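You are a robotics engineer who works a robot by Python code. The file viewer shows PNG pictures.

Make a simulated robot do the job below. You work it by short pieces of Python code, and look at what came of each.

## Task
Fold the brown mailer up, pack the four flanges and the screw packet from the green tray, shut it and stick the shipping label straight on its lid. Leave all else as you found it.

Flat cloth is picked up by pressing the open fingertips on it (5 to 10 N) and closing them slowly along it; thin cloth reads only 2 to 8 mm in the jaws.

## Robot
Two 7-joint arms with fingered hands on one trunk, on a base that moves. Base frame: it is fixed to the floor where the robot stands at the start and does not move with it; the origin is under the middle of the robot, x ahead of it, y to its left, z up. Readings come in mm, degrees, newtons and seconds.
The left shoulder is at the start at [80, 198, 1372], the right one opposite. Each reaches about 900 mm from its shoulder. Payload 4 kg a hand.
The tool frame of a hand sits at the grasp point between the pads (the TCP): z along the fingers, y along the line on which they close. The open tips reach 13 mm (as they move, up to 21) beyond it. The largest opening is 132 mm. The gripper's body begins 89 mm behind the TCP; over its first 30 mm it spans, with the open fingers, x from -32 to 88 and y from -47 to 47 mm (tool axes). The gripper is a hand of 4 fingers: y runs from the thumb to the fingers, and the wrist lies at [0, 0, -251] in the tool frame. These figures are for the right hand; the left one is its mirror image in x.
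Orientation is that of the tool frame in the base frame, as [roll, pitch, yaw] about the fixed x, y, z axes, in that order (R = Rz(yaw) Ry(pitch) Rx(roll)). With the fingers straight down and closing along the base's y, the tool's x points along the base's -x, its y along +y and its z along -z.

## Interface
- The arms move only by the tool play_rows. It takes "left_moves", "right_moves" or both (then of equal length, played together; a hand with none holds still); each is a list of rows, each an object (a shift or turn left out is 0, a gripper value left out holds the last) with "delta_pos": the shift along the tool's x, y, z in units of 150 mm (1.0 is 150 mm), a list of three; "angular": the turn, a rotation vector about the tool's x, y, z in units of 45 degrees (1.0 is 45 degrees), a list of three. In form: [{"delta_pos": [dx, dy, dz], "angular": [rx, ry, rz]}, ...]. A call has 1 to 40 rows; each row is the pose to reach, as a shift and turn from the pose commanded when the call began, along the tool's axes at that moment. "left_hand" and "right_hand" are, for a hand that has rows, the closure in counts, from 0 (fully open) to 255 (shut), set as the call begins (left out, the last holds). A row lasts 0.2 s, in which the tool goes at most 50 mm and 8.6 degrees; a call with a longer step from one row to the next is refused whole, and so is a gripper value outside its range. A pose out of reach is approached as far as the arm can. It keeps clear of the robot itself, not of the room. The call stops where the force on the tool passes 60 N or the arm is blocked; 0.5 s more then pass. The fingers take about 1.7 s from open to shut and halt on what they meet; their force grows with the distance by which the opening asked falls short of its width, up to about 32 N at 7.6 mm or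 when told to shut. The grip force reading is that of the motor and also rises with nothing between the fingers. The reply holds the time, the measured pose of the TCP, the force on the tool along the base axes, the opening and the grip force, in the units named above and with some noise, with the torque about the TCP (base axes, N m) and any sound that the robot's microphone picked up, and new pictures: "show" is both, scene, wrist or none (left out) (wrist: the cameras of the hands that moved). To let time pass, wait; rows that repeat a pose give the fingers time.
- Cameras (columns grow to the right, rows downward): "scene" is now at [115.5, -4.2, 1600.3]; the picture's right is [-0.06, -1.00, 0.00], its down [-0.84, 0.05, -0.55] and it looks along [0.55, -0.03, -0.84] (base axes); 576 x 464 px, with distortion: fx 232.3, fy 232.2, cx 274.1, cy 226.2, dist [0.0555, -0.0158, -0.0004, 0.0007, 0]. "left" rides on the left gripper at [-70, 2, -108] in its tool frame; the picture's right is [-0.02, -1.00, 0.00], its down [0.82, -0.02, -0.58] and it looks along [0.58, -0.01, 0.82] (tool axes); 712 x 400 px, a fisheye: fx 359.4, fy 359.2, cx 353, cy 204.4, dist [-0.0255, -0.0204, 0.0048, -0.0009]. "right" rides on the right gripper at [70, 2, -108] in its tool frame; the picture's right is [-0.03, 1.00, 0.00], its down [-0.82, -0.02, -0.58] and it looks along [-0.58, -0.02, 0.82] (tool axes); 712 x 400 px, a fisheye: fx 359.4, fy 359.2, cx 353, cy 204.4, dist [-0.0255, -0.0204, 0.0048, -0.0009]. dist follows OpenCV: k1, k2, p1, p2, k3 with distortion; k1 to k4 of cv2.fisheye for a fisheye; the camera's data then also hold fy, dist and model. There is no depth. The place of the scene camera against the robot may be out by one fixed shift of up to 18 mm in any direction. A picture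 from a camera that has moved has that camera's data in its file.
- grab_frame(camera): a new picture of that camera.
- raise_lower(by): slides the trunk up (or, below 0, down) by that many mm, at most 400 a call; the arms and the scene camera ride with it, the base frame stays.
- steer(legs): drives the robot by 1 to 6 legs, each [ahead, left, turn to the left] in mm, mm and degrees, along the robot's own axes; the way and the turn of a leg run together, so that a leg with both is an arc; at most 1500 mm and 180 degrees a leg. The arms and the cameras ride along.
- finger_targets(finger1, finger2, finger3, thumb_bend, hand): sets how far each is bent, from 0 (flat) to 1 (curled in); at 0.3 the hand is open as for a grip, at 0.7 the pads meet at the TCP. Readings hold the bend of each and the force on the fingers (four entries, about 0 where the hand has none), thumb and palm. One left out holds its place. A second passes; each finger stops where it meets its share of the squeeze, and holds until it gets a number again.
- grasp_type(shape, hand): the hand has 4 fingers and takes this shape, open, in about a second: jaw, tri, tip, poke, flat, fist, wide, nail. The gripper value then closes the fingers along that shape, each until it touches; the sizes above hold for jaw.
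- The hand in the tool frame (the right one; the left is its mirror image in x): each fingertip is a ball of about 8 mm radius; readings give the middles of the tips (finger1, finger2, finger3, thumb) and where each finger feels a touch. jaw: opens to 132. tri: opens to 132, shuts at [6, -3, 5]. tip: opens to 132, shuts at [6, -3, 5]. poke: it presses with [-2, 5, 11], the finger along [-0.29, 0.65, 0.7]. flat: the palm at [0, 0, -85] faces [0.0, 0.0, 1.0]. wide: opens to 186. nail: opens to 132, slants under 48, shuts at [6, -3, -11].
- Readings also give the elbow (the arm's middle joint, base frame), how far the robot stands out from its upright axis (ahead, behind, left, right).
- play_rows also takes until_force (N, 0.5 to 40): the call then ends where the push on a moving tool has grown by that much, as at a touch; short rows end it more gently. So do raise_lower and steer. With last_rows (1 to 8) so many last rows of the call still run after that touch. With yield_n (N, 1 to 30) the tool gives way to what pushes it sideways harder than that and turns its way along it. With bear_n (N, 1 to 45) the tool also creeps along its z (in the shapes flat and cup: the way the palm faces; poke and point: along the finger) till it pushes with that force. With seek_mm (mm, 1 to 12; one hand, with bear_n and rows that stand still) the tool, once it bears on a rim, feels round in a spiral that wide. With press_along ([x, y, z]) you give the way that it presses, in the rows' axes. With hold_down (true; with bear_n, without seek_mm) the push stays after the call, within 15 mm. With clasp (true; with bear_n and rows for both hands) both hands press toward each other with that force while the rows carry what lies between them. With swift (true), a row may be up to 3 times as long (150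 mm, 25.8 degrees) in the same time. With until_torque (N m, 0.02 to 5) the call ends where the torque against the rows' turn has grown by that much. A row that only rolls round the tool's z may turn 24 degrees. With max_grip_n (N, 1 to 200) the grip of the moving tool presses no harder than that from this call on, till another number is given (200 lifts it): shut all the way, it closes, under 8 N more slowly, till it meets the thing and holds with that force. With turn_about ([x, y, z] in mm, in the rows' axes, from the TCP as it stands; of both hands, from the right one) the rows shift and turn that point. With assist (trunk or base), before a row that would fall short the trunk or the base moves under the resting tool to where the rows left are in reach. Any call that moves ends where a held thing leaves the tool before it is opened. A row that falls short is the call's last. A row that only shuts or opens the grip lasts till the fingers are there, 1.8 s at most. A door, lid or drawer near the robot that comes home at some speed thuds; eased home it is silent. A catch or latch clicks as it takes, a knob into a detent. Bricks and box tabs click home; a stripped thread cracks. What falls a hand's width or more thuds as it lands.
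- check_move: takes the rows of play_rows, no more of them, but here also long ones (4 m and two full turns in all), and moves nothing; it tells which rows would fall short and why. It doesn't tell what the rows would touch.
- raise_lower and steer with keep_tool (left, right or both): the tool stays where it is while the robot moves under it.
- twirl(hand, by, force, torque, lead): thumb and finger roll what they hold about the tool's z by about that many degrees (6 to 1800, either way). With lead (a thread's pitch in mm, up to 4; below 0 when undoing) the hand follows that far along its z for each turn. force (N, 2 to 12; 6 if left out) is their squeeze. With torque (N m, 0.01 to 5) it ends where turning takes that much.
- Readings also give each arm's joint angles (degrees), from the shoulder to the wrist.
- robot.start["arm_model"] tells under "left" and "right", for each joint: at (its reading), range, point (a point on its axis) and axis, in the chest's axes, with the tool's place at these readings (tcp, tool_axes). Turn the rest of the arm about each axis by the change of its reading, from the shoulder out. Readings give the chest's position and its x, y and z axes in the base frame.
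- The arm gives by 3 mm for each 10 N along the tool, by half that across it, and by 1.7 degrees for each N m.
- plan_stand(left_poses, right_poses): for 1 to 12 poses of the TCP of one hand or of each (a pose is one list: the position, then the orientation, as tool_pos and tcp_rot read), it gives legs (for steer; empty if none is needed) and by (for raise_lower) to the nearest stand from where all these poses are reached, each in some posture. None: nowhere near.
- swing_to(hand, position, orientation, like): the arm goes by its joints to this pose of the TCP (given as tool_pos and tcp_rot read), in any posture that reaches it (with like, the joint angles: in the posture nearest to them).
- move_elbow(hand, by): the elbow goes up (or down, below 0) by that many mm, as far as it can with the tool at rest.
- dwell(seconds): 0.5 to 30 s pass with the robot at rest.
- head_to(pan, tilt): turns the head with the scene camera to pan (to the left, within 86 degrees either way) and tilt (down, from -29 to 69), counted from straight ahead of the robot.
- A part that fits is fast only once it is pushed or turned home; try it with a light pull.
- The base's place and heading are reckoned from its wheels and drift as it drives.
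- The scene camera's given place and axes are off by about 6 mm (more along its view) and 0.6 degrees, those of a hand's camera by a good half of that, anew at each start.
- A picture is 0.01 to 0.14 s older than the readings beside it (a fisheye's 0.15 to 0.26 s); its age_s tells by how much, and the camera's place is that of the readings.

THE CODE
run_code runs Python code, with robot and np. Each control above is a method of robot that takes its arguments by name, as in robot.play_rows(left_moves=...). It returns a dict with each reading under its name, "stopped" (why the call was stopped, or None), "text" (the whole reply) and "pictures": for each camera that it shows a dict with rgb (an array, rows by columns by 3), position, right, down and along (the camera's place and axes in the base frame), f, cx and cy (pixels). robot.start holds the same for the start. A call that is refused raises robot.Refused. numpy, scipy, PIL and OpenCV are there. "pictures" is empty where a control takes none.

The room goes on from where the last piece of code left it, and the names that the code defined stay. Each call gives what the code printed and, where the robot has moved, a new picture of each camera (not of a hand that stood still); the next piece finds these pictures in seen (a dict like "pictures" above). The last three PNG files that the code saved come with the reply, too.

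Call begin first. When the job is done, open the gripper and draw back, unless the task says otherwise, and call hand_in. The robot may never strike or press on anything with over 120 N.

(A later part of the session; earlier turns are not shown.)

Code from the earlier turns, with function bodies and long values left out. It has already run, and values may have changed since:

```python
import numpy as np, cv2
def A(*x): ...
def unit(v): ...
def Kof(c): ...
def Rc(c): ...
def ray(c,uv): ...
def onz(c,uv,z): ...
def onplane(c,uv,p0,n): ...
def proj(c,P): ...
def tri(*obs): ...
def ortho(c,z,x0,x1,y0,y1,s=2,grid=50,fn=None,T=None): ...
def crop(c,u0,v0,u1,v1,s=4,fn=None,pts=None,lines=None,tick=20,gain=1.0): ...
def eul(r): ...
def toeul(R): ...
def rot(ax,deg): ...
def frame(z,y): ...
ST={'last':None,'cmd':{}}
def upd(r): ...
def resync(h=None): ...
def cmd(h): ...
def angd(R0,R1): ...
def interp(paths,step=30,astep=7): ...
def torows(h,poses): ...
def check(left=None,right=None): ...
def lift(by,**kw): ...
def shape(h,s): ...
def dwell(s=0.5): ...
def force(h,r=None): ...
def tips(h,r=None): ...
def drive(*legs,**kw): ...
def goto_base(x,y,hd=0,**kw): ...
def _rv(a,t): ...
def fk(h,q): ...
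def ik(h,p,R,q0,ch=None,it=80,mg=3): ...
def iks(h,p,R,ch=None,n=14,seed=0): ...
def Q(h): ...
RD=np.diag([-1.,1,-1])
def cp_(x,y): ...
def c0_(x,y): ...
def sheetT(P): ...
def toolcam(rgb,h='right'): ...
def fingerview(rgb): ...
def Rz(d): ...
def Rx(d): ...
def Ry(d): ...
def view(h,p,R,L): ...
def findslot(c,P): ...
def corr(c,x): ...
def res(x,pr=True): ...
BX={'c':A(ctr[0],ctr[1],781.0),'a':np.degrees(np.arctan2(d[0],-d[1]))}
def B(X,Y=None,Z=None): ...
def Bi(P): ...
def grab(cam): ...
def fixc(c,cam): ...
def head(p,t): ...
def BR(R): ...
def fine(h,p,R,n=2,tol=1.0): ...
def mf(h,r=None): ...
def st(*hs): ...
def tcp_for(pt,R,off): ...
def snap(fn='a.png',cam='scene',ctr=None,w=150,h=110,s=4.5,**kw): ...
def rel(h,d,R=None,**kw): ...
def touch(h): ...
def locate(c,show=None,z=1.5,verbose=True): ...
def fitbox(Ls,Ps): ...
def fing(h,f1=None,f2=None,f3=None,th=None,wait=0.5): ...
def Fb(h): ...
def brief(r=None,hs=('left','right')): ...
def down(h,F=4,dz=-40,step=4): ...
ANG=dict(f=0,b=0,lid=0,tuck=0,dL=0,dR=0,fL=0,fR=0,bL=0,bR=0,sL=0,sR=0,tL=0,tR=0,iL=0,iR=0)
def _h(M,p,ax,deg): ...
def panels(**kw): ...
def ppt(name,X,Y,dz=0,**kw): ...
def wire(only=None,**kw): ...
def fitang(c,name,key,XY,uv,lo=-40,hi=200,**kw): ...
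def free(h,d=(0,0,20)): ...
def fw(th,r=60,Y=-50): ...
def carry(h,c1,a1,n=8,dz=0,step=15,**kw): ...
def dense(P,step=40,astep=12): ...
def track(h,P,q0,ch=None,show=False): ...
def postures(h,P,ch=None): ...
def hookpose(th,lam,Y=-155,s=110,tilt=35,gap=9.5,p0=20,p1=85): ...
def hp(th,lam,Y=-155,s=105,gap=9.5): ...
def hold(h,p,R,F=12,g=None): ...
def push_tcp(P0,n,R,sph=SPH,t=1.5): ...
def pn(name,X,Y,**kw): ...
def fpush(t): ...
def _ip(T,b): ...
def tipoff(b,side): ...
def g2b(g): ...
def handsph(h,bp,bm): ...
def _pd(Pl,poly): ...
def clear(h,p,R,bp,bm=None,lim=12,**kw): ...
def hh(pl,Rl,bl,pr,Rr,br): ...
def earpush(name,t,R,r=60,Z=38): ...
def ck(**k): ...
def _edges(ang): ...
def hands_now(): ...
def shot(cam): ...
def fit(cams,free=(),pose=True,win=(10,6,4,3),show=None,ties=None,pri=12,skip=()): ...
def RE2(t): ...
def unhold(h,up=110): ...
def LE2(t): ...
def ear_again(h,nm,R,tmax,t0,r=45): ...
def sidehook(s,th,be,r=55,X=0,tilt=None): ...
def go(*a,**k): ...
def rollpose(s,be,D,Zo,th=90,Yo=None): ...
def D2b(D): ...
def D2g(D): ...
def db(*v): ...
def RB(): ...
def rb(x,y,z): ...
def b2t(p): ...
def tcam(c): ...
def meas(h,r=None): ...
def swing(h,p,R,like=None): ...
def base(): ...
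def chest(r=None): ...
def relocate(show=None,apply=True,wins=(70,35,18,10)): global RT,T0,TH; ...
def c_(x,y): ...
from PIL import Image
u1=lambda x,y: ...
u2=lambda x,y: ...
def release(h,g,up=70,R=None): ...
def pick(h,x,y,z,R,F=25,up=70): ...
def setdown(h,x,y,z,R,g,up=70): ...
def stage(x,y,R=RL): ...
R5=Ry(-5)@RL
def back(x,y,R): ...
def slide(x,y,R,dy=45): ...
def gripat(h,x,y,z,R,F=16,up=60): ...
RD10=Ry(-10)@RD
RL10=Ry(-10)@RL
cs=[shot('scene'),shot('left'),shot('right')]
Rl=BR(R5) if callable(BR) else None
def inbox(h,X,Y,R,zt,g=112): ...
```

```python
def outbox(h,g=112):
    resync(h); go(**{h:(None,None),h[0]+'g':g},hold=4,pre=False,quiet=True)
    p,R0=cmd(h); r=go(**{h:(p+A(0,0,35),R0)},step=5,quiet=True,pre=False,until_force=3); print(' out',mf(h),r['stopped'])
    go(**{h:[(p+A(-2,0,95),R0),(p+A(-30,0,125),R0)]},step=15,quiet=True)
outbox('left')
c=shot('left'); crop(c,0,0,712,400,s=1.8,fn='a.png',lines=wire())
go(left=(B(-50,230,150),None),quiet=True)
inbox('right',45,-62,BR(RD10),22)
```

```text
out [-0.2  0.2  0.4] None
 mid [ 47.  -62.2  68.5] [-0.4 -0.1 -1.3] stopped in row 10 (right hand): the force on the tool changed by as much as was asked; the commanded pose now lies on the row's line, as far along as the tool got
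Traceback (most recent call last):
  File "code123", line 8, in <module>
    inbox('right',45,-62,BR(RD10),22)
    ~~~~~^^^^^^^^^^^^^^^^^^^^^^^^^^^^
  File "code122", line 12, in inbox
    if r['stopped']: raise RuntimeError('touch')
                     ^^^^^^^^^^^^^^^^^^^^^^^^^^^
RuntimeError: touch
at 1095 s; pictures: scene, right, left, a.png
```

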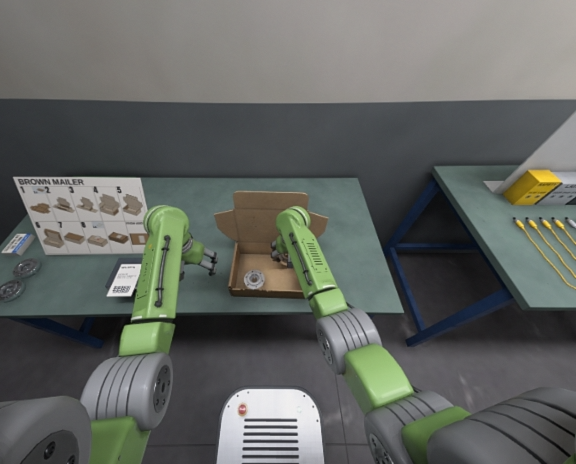

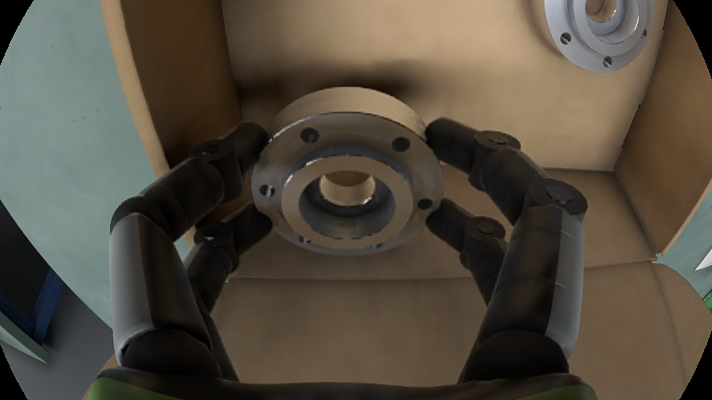

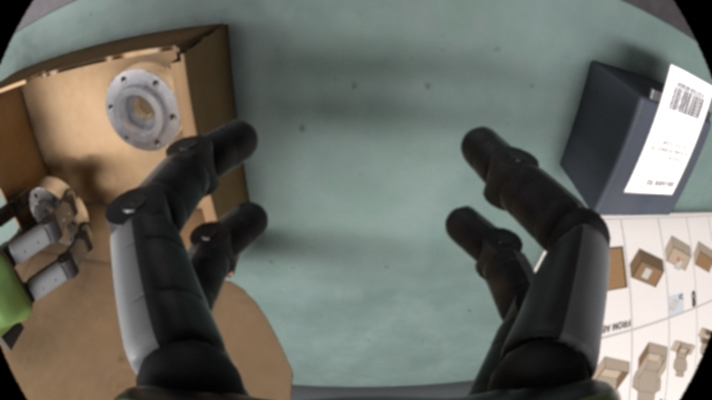

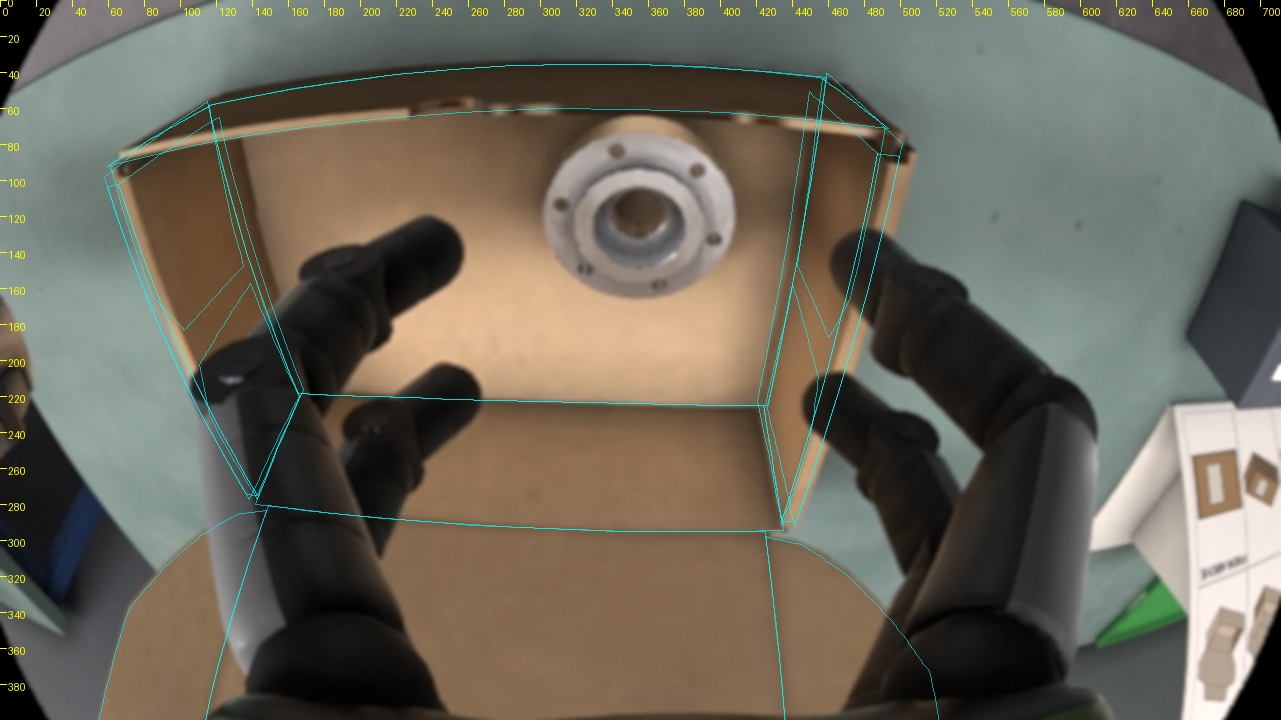

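```python
print(ST['last']['text'][:1500])
cs=[shot('scene'),shot('left'),shot('right'),c]
fit(cs,free=('f','b','lid','sL','sR'),show=['a.png','b.png','c.png'])
print(clear('right',*meas('right'),0.51,lim=25))
```

```text
time: 1095.3
left_tool_pos: [696.8, -80.7, 928.7]
left_tcp_rot: [180.0, -5.5, 9.0]
left_ft_force: [-0.2, 0.7, 0.3]
left_wrist_torque: [0.02, 0.0, 0.01]
left_grip_width: 74.8
left_finger_force: 0.0
left_shape: jaw
left_bend: [0.47, 0.47, 0.47, 0.47]
left_finger forces: [0.0, 0.1, 0.0, 0.0, 0.0, 0.0]
left_fingertips: [[-17.7, 44.8, 4.5], [18.4, 44.4, 4.8], [18.2, -45.7, 5.1], [-19.3, -45.5, 4.5]]
left_joint angles: [5.2, -30.5, 87.4, 44.9, 40.7, -118.8, -55.6]
left_elbow: [373.2, -163.0, 1154.4]
right_tool_pos: [840.0, -354.6, 849.5]
right_tcp_rot: [-179.9, 10.0, -170.7]
right_ft_force: [-0.4, -0.2, -1.3]
right_wrist_torque: [0.02, 0.0, 0.0]
right_grip_width: 59.2
right_finger_force: 15.4
right_shape: jaw
right_bend: [0.53, 0.51, 0.5, 0.53]
right_finger forces: [14.1, 15.9, 16.4, 0.0, 13.0, 0.1]
right_fingertips: [[18.6, 35.9, 5.0], [-18.1, 39.3, 4.9], [-17.5, -40.2, 4.7], [18.9, -37.2, 4.5]]
right_touch: [[16.0, 31.0, 5.2], [-17.6, 35.7, 5.5], [-16.6, -36.0, 5.0], [16.6, -32.4, 6.1]]
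right_joint angles: [-16.6, 5.3, 42.5, 47.4, 29.2, -103.2, -40.5]
right_elbow: [516.8, -498.5, 1106.8]
right joints allow a turn about the tool's z of: [220.0, -130.0]
trunk travel left (down, up): [-769.0, 71.0]
robot x, y, heading: [254.8, -388.9, 9.9]
stands out: [608.0, 275.0, 306.0, 282.0]
chest position: [261.9, -391.7, 1359.5]
chest axes: [[0.9852, 0.1716, -0.0025], [-0.1716, 0.9852, -0.0002], [0.0024, 0.0006, 1.0]]
head pan, tilt: [0.0, 51.9]
stops so far: 6
stopped in row 10 (right hand):
fit [ 651.6 -404.5] -1.63 {'f': np.float64(85.0), 'b': np.float64(84.7), 'lid': np.float64(1.8), 'sL': np.float64(88.6), 'sR': np.float64(90.7)} n 631 med 0.55
{'b': (15, 'f-tip'), 'lid': (18, 'f-d'), 'tuck': (21, 'wrist'), 'bR': (15, 'f-d'), 'dR': (24, 'f-d'), 'sR': (16, 'f-d'), 'tR': (9, 'f-d'), 'iR': (9, 'f-d')}
at 1095 s; pictures: a.png, b.png, c.png
```

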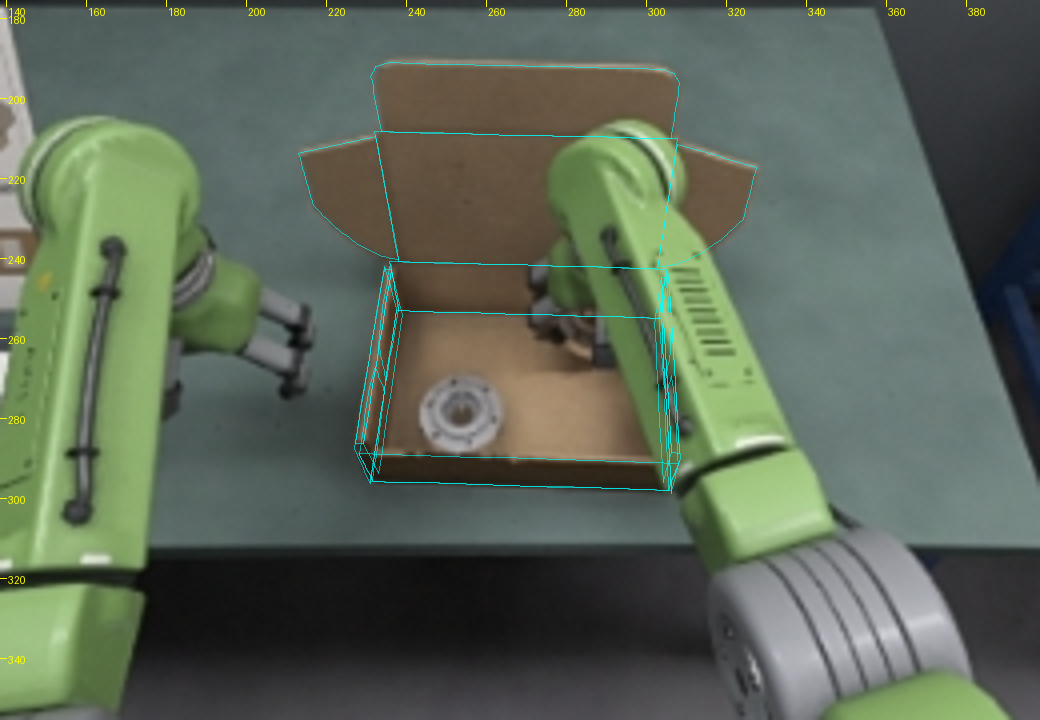

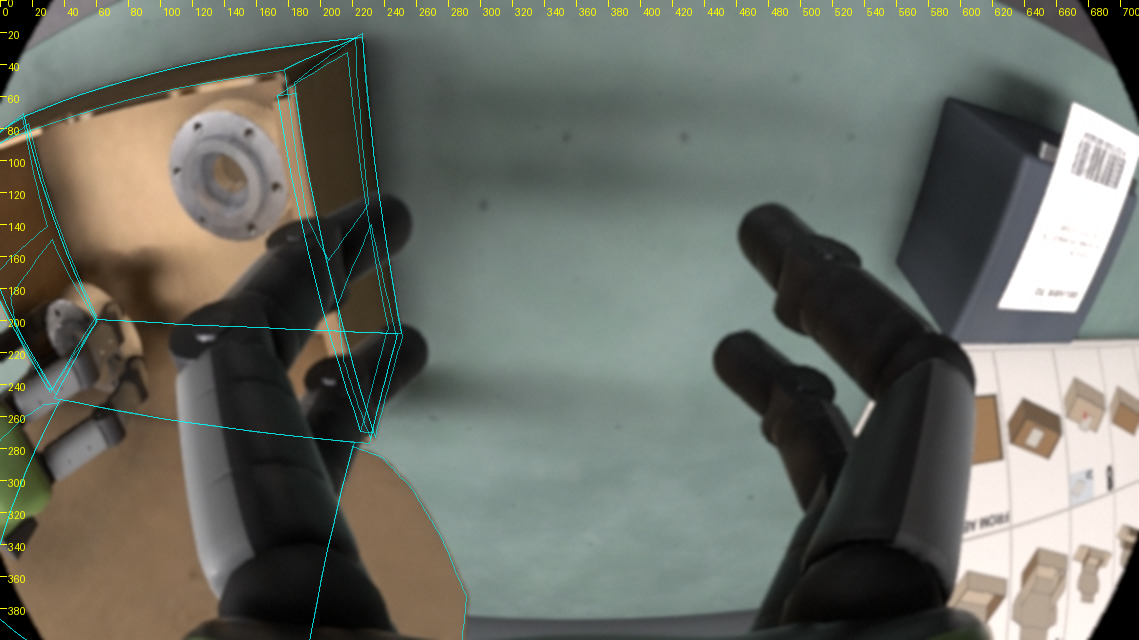

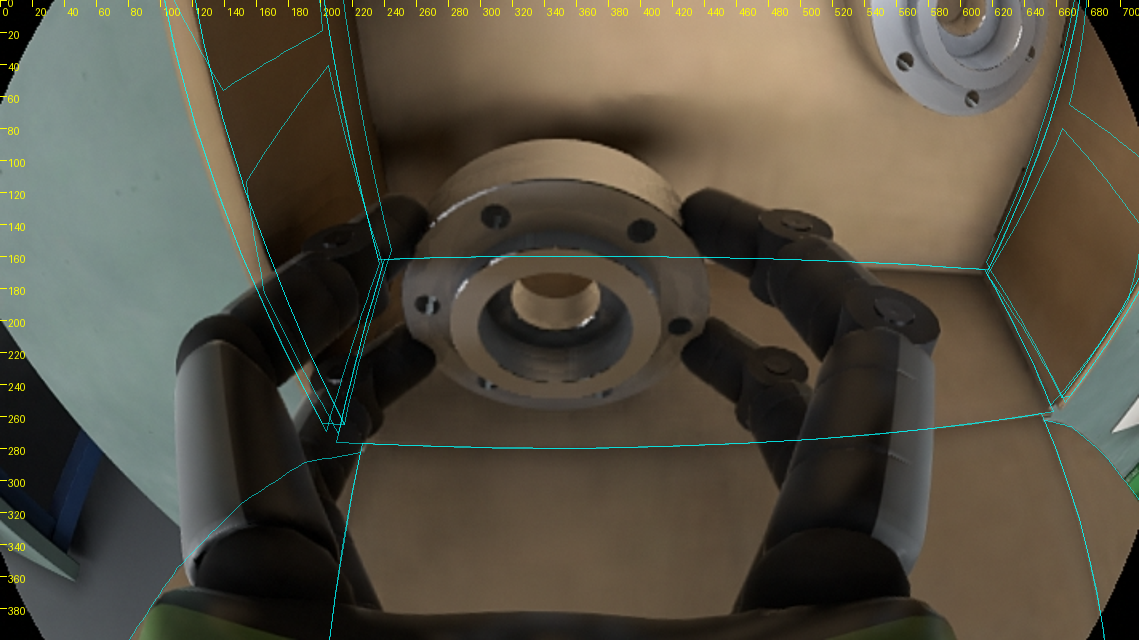

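```python
def lower(h,X,Y,R,zt):
    z=Bi(meas(h)[0])[2]; fine(h,B(X,Y,z),R)
    p=cmd(h)[0]
    r=go(**{h:(p+A(0,0,zt+12-z),R)},step=4,until_force=4,resume=False,quiet=True,pre=False); print(' mid',Bi(meas(h)[0]),mf(h),r['stopped'])
    if r['stopped']: raise RuntimeError('touch')
    fine(h,B(X,Y,zt+8),R,tol=0.8)
    p=cmd(h)[0]
    r=go(**{h:(p+A(0,0,-16),R)},step=2,until_force=3.5,resume=False,quiet=True,pre=False); print(' down',Bi(meas(h)[0]),mf(h),bool(r['stopped']))
lower('right',44,-60,BR(RD10),21)
```

```text
mid [ 43.7 -60.7  34.4] [-0.3  1.8 -1.6] None
 down [ 43.6 -58.5  21.4] [-0.4  1.   0. ] True
at 1103 s; pictures: scene, right
```

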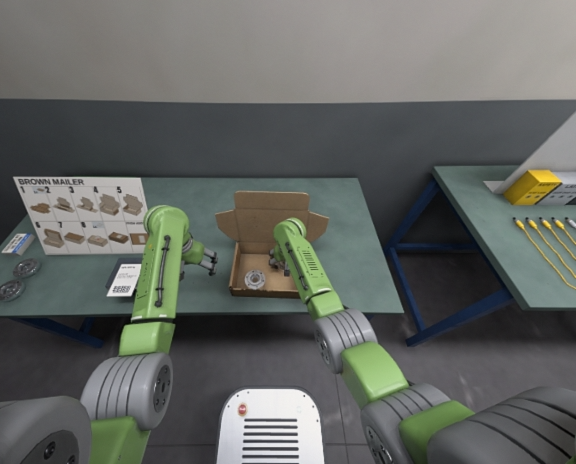

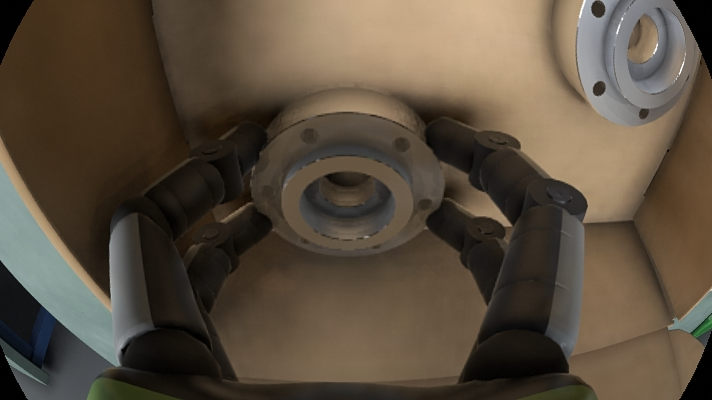

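```python
outbox('right',115)
cr=shot('right')
go(right=(B(-50,-200,150),None),quiet=True)
fit([shot('scene'),shot('left'),cr],free=('f','b','lid'),show=['a.png'])
def boxortho(c,z,fn,s=3.5,X0=-120,X1=120,Y0=-150,Y1=150):
    Xs=np.arange(X1,X0,-1/s); Ys=np.arange(Y1,Y0,-1/s); XX,YY=np.meshgrid(Xs,Ys,indexing='ij')
    P=B(np.c_[XX.ravel(),YY.ravel(),np.full(XX.size,z)]); uv=proj(c,P).reshape(XX.shape+(2,)).astype(np.float32)
    import cv2; im=cv2.remap(c['rgb'],uv[...,0],uv[...,1],cv2.INTER_CUBIC); from PIL import ImageDraw
    I=Image.fromarray(im); d=ImageDraw.Draw(I,'RGBA')
    for X in range(int(np.ceil(X0/20))*20,X1+1,20): y=(X1-X)*s; d.line([(0,y),(I.size[0],y)],fill=(255,255,0,60)); d.text((2,y+1),str(X),fill=(255,255,0))
    for Y in range(int(np.ceil(Y0/20))*20,Y1+1,20): x=(Y1-Y)*s; d.line([(x,0),(x,I.size[1])],fill=(255,255,0,60)); d.text((x+2,2),str(Y),fill=(255,255,0))
    I.save(fn)
boxortho(cr,23,'c.png')
```

```text
out [ 1.   0.2 -0.1] None
fit [ 652.1 -406.1] -1.97 {'f': np.float64(84.5), 'b': np.float64(85.8), 'lid': np.float64(0.5)} n 633 med 0.51
at 1111 s; pictures: scene, right, a.png, c.png
```

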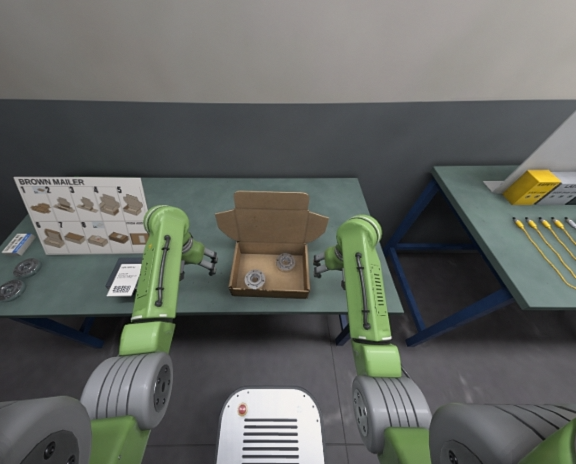

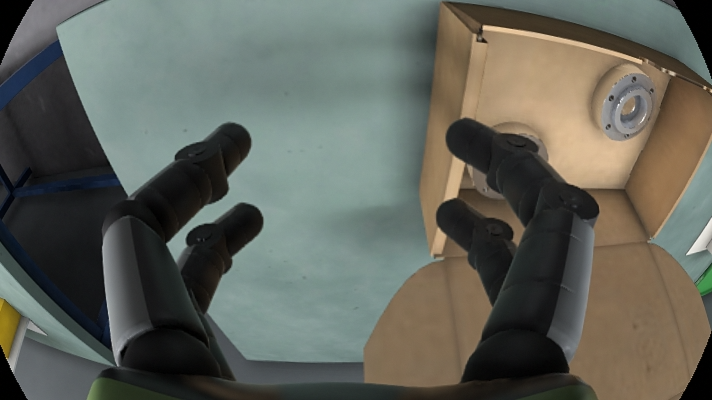

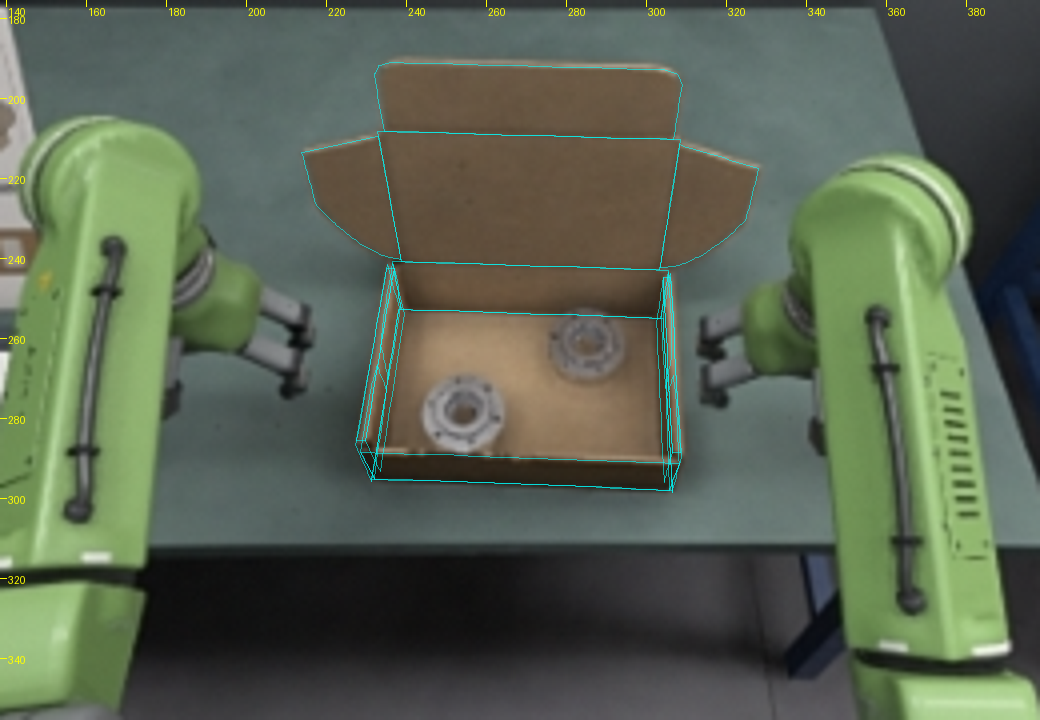

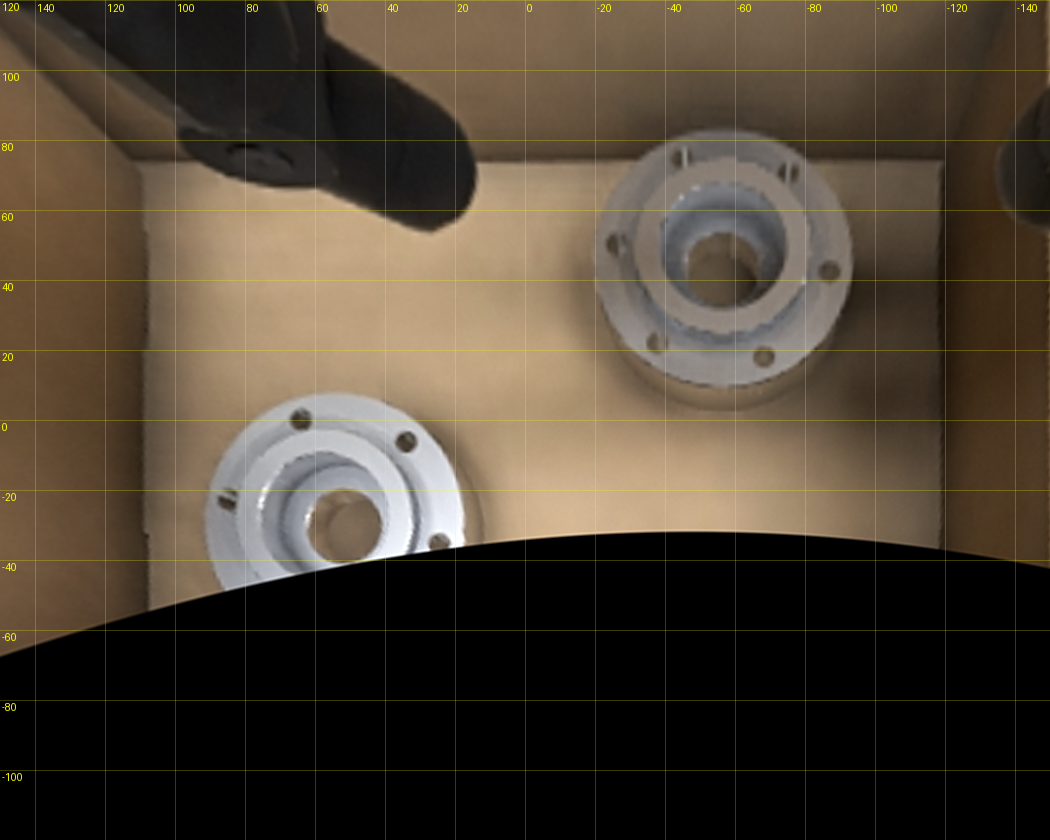

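```python
def nudge(h,R,a,b,g=128,z=19.5):
    go(**{h:[(B(a[0]-25,a[1],125),R),(B(a[0],a[1],105),R)],h[0]+'g':g},step=20,quiet=True)
    go(**{h:(B(a[0],a[1],50),R)},step=10,quiet=True); fine(h,B(a[0],a[1],45),R)
    r=go(**{h:(cmd(h)[0]+A(0,0,z-45),R)},step=4,until_force=4,quiet=True,pre=False); print(' low',Bi(meas(h)[0]),r['stopped'])
    if r['stopped'] and Bi(meas(h)[0])[2]>z+3: raise RuntimeError('touch')
    d=B(b[0],b[1],0)-B(a[0],a[1],0)
    r=go(**{h:(cmd(h)[0]+d,R)},step=3,until_force=4,quiet=True,pre=False); print(' pushed',Bi(meas(h)[0]),mf(h),r['stopped'])
    go(**{h:[(cmd(h)[0]-d*0.2,R),(cmd(h)[0]-d*0.2+A(0,0,90),R)]},step=12,quiet=True,pre=False)
nudge('right',BR(RD10),(45,32),(45,13.5),z=21)
nudge('right',BR(Ry(-5)@RD),(-30,-35),(-36,-13.5),z=20)
go(right=(B(-30,0,135),BR(RD)),hold=3,quiet=True,rg=0)
cr=shot('right'); fit([shot('scene'),shot('left'),cr],free=('f','b','lid')); boxortho(cr,23,'c.png')
```

```text
low [43.6 32.1 22. ] None
 pushed [44.9 12.8 22.7] [ 0.1  0.3 -0.1] None
 low [-30.6 -33.   17.9] None
 pushed [-35.5 -13.   20.2] [-0.5 -0.7  1.6] None
fit [ 649.9 -402.9] -2.87 {'f': np.float64(86.7), 'b': np.float64(84.5), 'lid': np.float64(2.5)} n 515 med 0.72
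at 1136 s; pictures: scene, right, c.png
```

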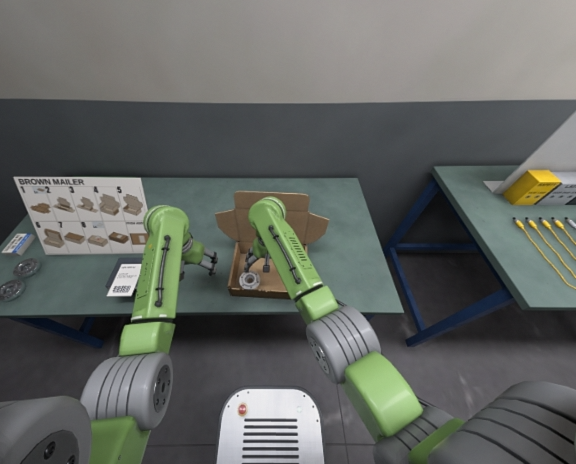

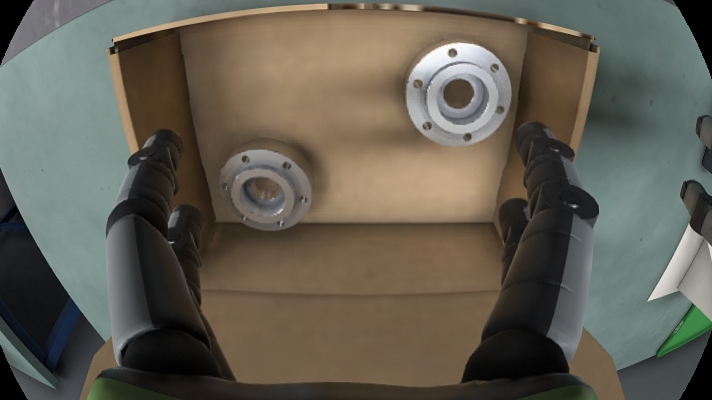

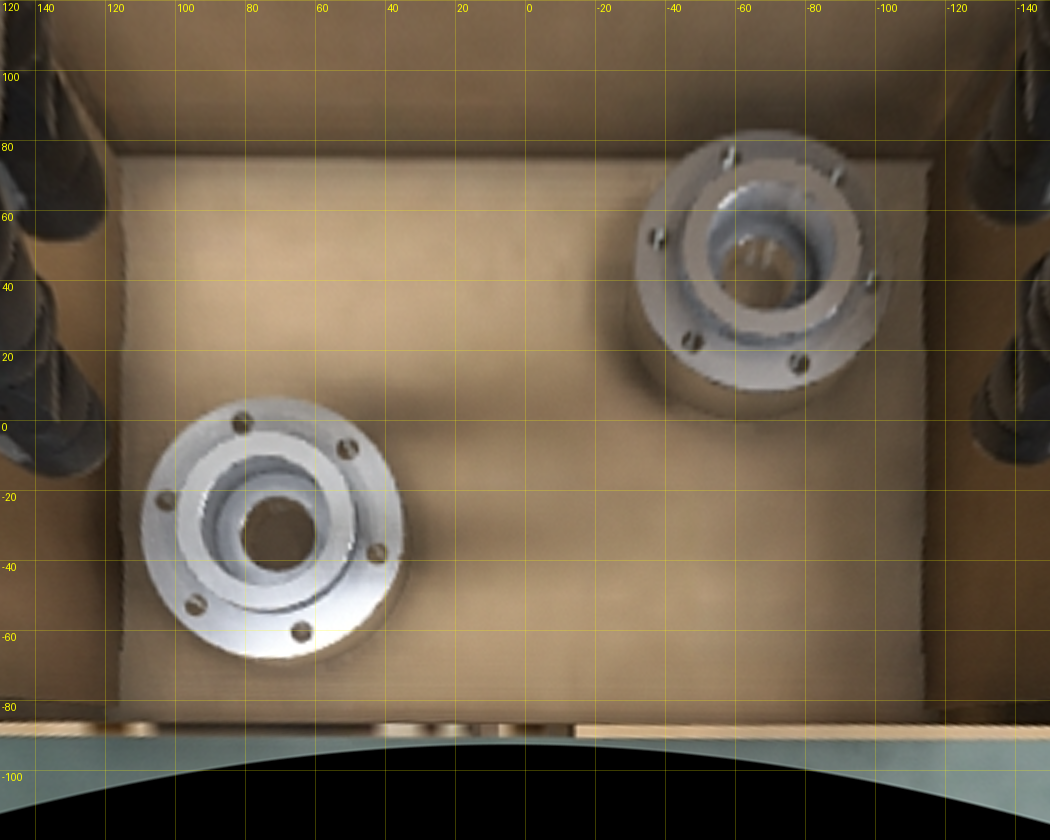

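```python
def park(z=940):
    go(left=(rb(470,210,z),None),right=(rb(470,-210,z),None),step=20,quiet=True,resume=False)
go(left=(rb(470,210,940),RL10),right=(rb(470,-210,940),Ry(-5)@RD),step=20,quiet=True)
goto_base(100,490,0); relocate()
goto_base(135,490,0)
c=shot('scene'); ortho(c,801,520,900,350,690,s=2.5,grid=20,fn='c.png')
```

```text
base [ 91.3 496.6   2. ] None
relocate [-4.2  6.1  0.3] n 159 med 1.5
 base [ 95.4 490.5   1.8]
base [139.6 490.5   0.4] None
at 1145 s; pictures: scene, right, left, c.png
```

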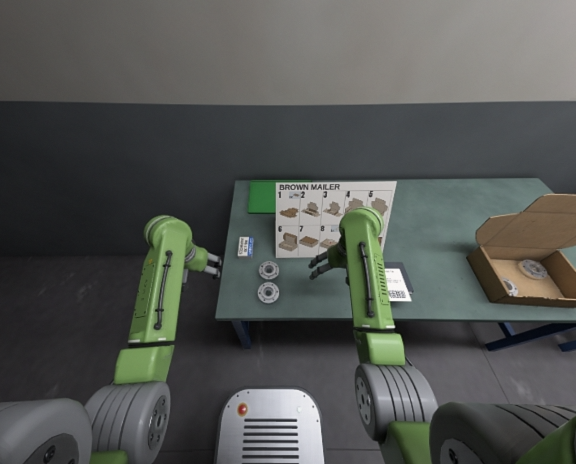

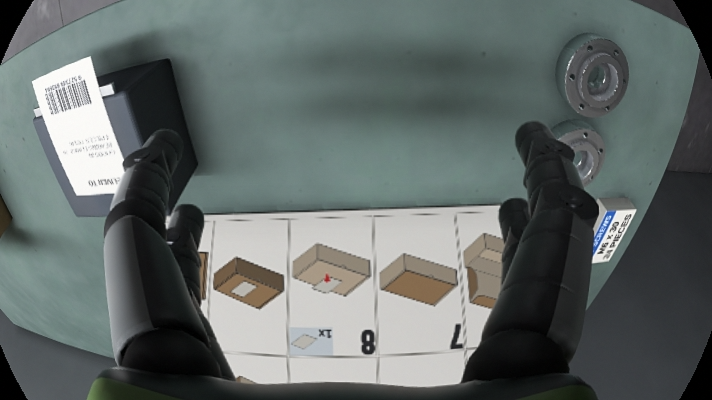

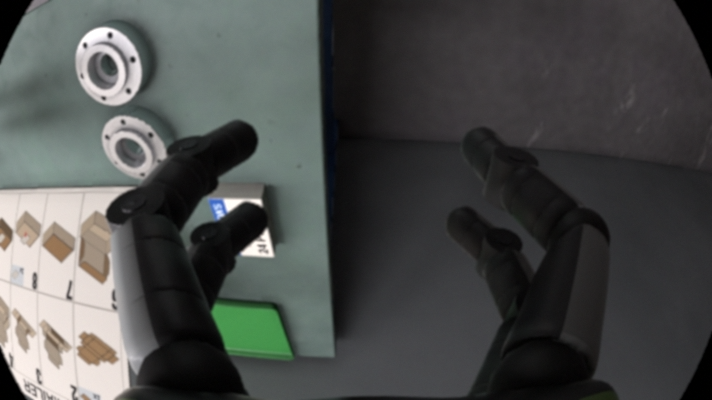

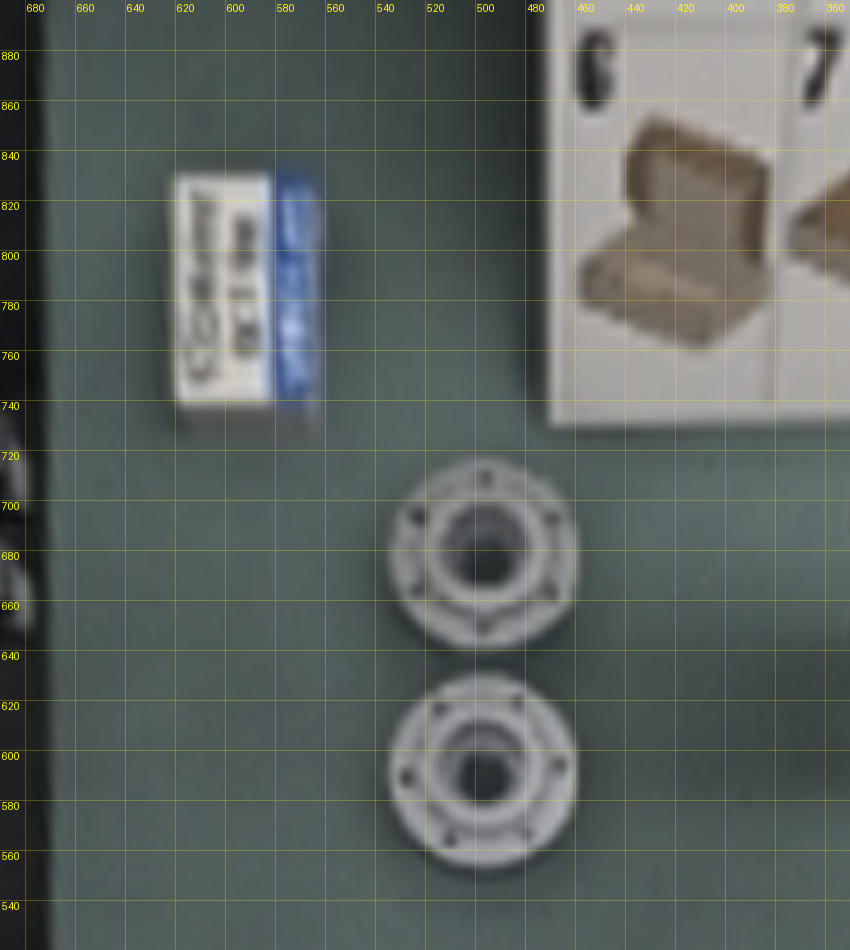

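```python
RD5=Ry(-5)@RD
go(right=[(A(590,450,900),RD5),(A(592,496,840),RD5)],rg=100,hold=3,step=20,quiet=True)
c=shot('right'); ortho(c,801,520,740,400,600,s=3.5,grid=20,fn='c.png'); print(Q('right'))
```

```text
[ -30.3  -16.9   63.2   48.1   32.4 -109.3  -24.6]
at 1149 s; pictures: scene, right, left, c.png
```

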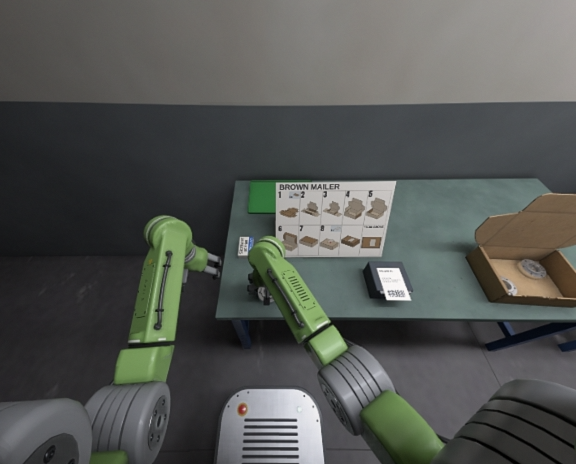

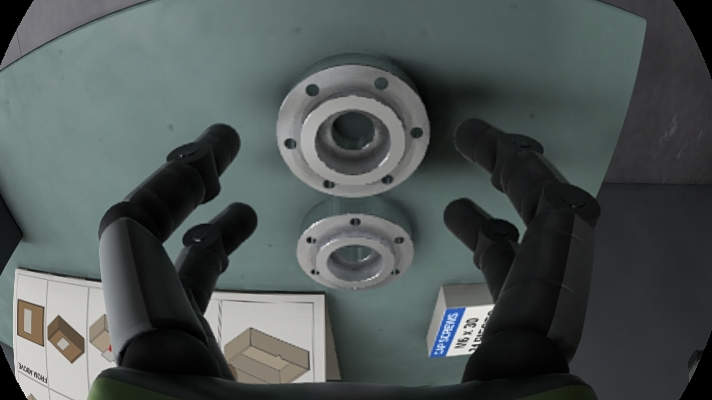

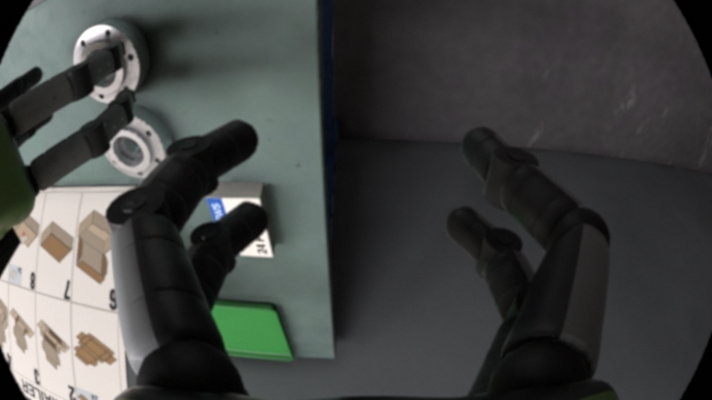

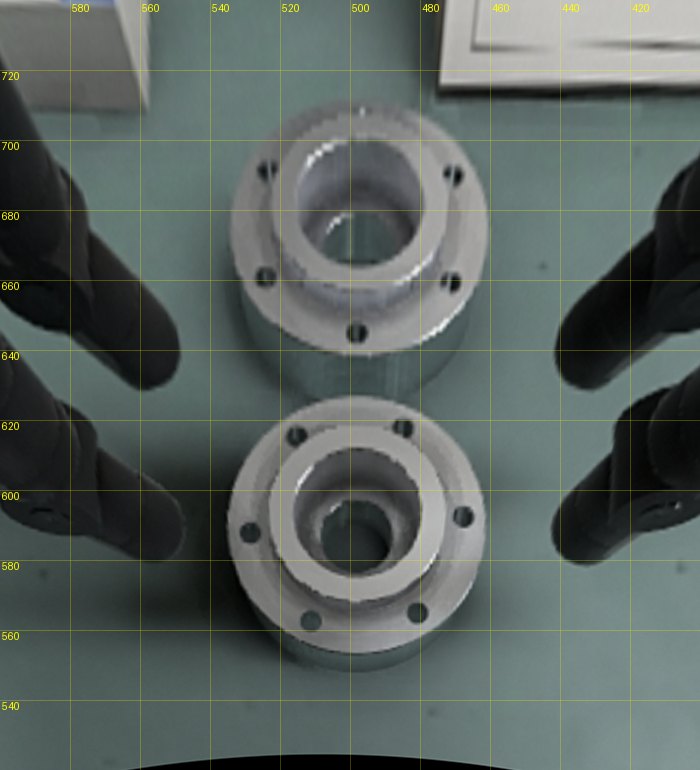

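```python
pick('right',590,498.3,799,RD5,F=16,up=70)
go(right=(rb(465,-210,940),None),step=18,quiet=True,resume=False)
go(left=[(A(660,520,900),RL10),(A(676,497.5,840),RL10)],lg=100,hold=3,step=20,quiet=True)
c=shot('left'); ortho(c,801,600,860,420,660,s=3,grid=20,fn='c.png'); print(Q('left'))
```

```text
at [590.5 498.7 799.1] None
  TEXT: stops so far: 6
  R p [590.3 498.5 798.7] box [-104.6  897.3   17.7] F [ 0.1 -0.1  0. ] w 60.1 ff [13.0, 14.5, 13.6, 0.0, 13.1, 0.0]
  TEXT: stops so far: 6
  R p [588.6 497.8 867.8] box [-106.3  896.5   86.8] F [-0.1 -0.2 -1.8] w 60.1 ff [13.3, 14.5, 13.7, 0.0, 13.3, 0.0]
[-24.7  -4.8  63.3  29.8  23.9 -94.4 -36.5]
at 1164 s; pictures: scene, right, left, c.png
```

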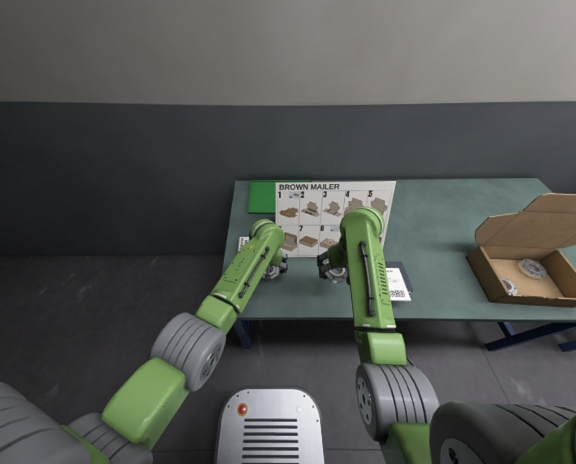

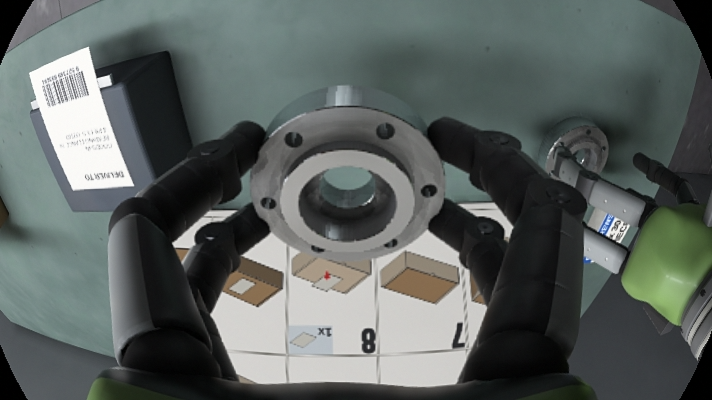

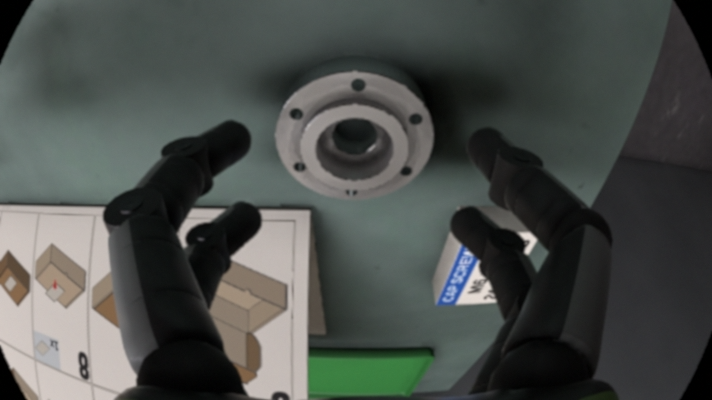

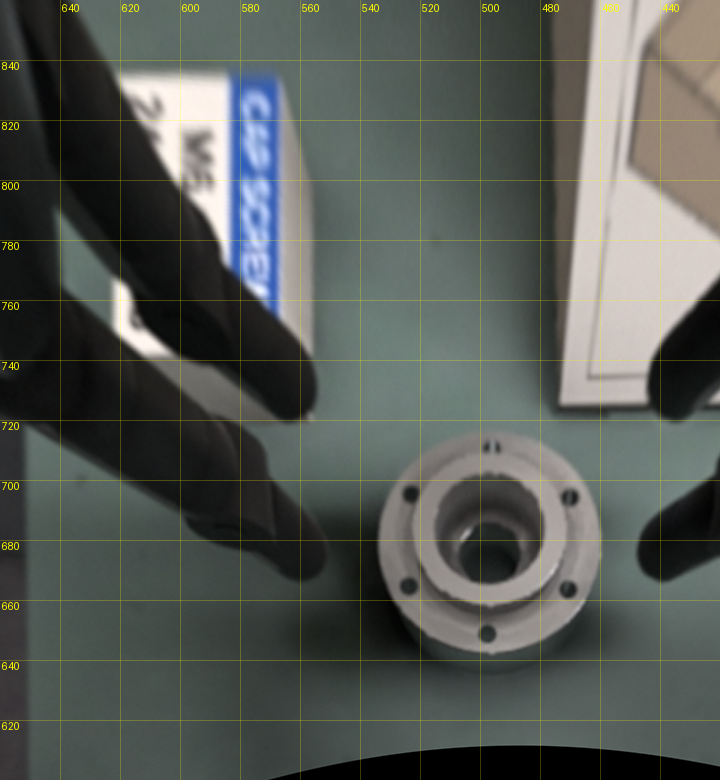

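```python
pick('left',677.5,497,799.3,RL10,F=16,up=70)
go(left=(rb(465,210,940),None),step=18,quiet=True,resume=False)
goto_base(90,490,0); goto_base(90,-408,0); relocate(); goto_base(122,-405,-2.5)
cs=[shot('scene'),shot('left'),shot('right')]
fit(cs[:1],free=('f','b','lid')); fit(cs,free=('f','b','lid'),show=['a.png','b.png','c.png'])
```

```text
at [679.7 497.6 801.1] None
  TEXT: stops so far: 6
  L p [679.7 497.7 800.9] box [-15.3 900.9  19.9] F [0.3 0.1 0. ] w 60.6 ff [14.7, 14.7, 13.9, 0.0, 14.2, 0.0]
  TEXT: stops so far: 6
  L p [679.7 496.3 870. ] box [-15.3 899.5  89. ] F [-0.2  0.  -1.7] w 60.5 ff [14.9, 14.9, 14.8, 0.0, 14.7, 0.1]
base [ 86.2 491.4   0.1] None
base [  94.  -416.9    0.2] None
relocate [ 5.  -4.6  0.1] n 138 med 1.1
 base [  89.1 -412.2    0.1]
base [ 117.6 -410.3   -2.2] None
fit [ 649.  -403.1] -3.28 {'f': np.float64(84.7), 'b': np.float64(85.5), 'lid': np.float64(1.0)} n 362 med 0.04
fit [ 653.3 -400.4] -3.16 {'f': np.float64(78.8), 'b': np.float64(86.1), 'lid': np.float64(1.2)} n 745 med 0.76
at 1185 s; pictures: scene, right, left, a.png, b.png, c.png
```

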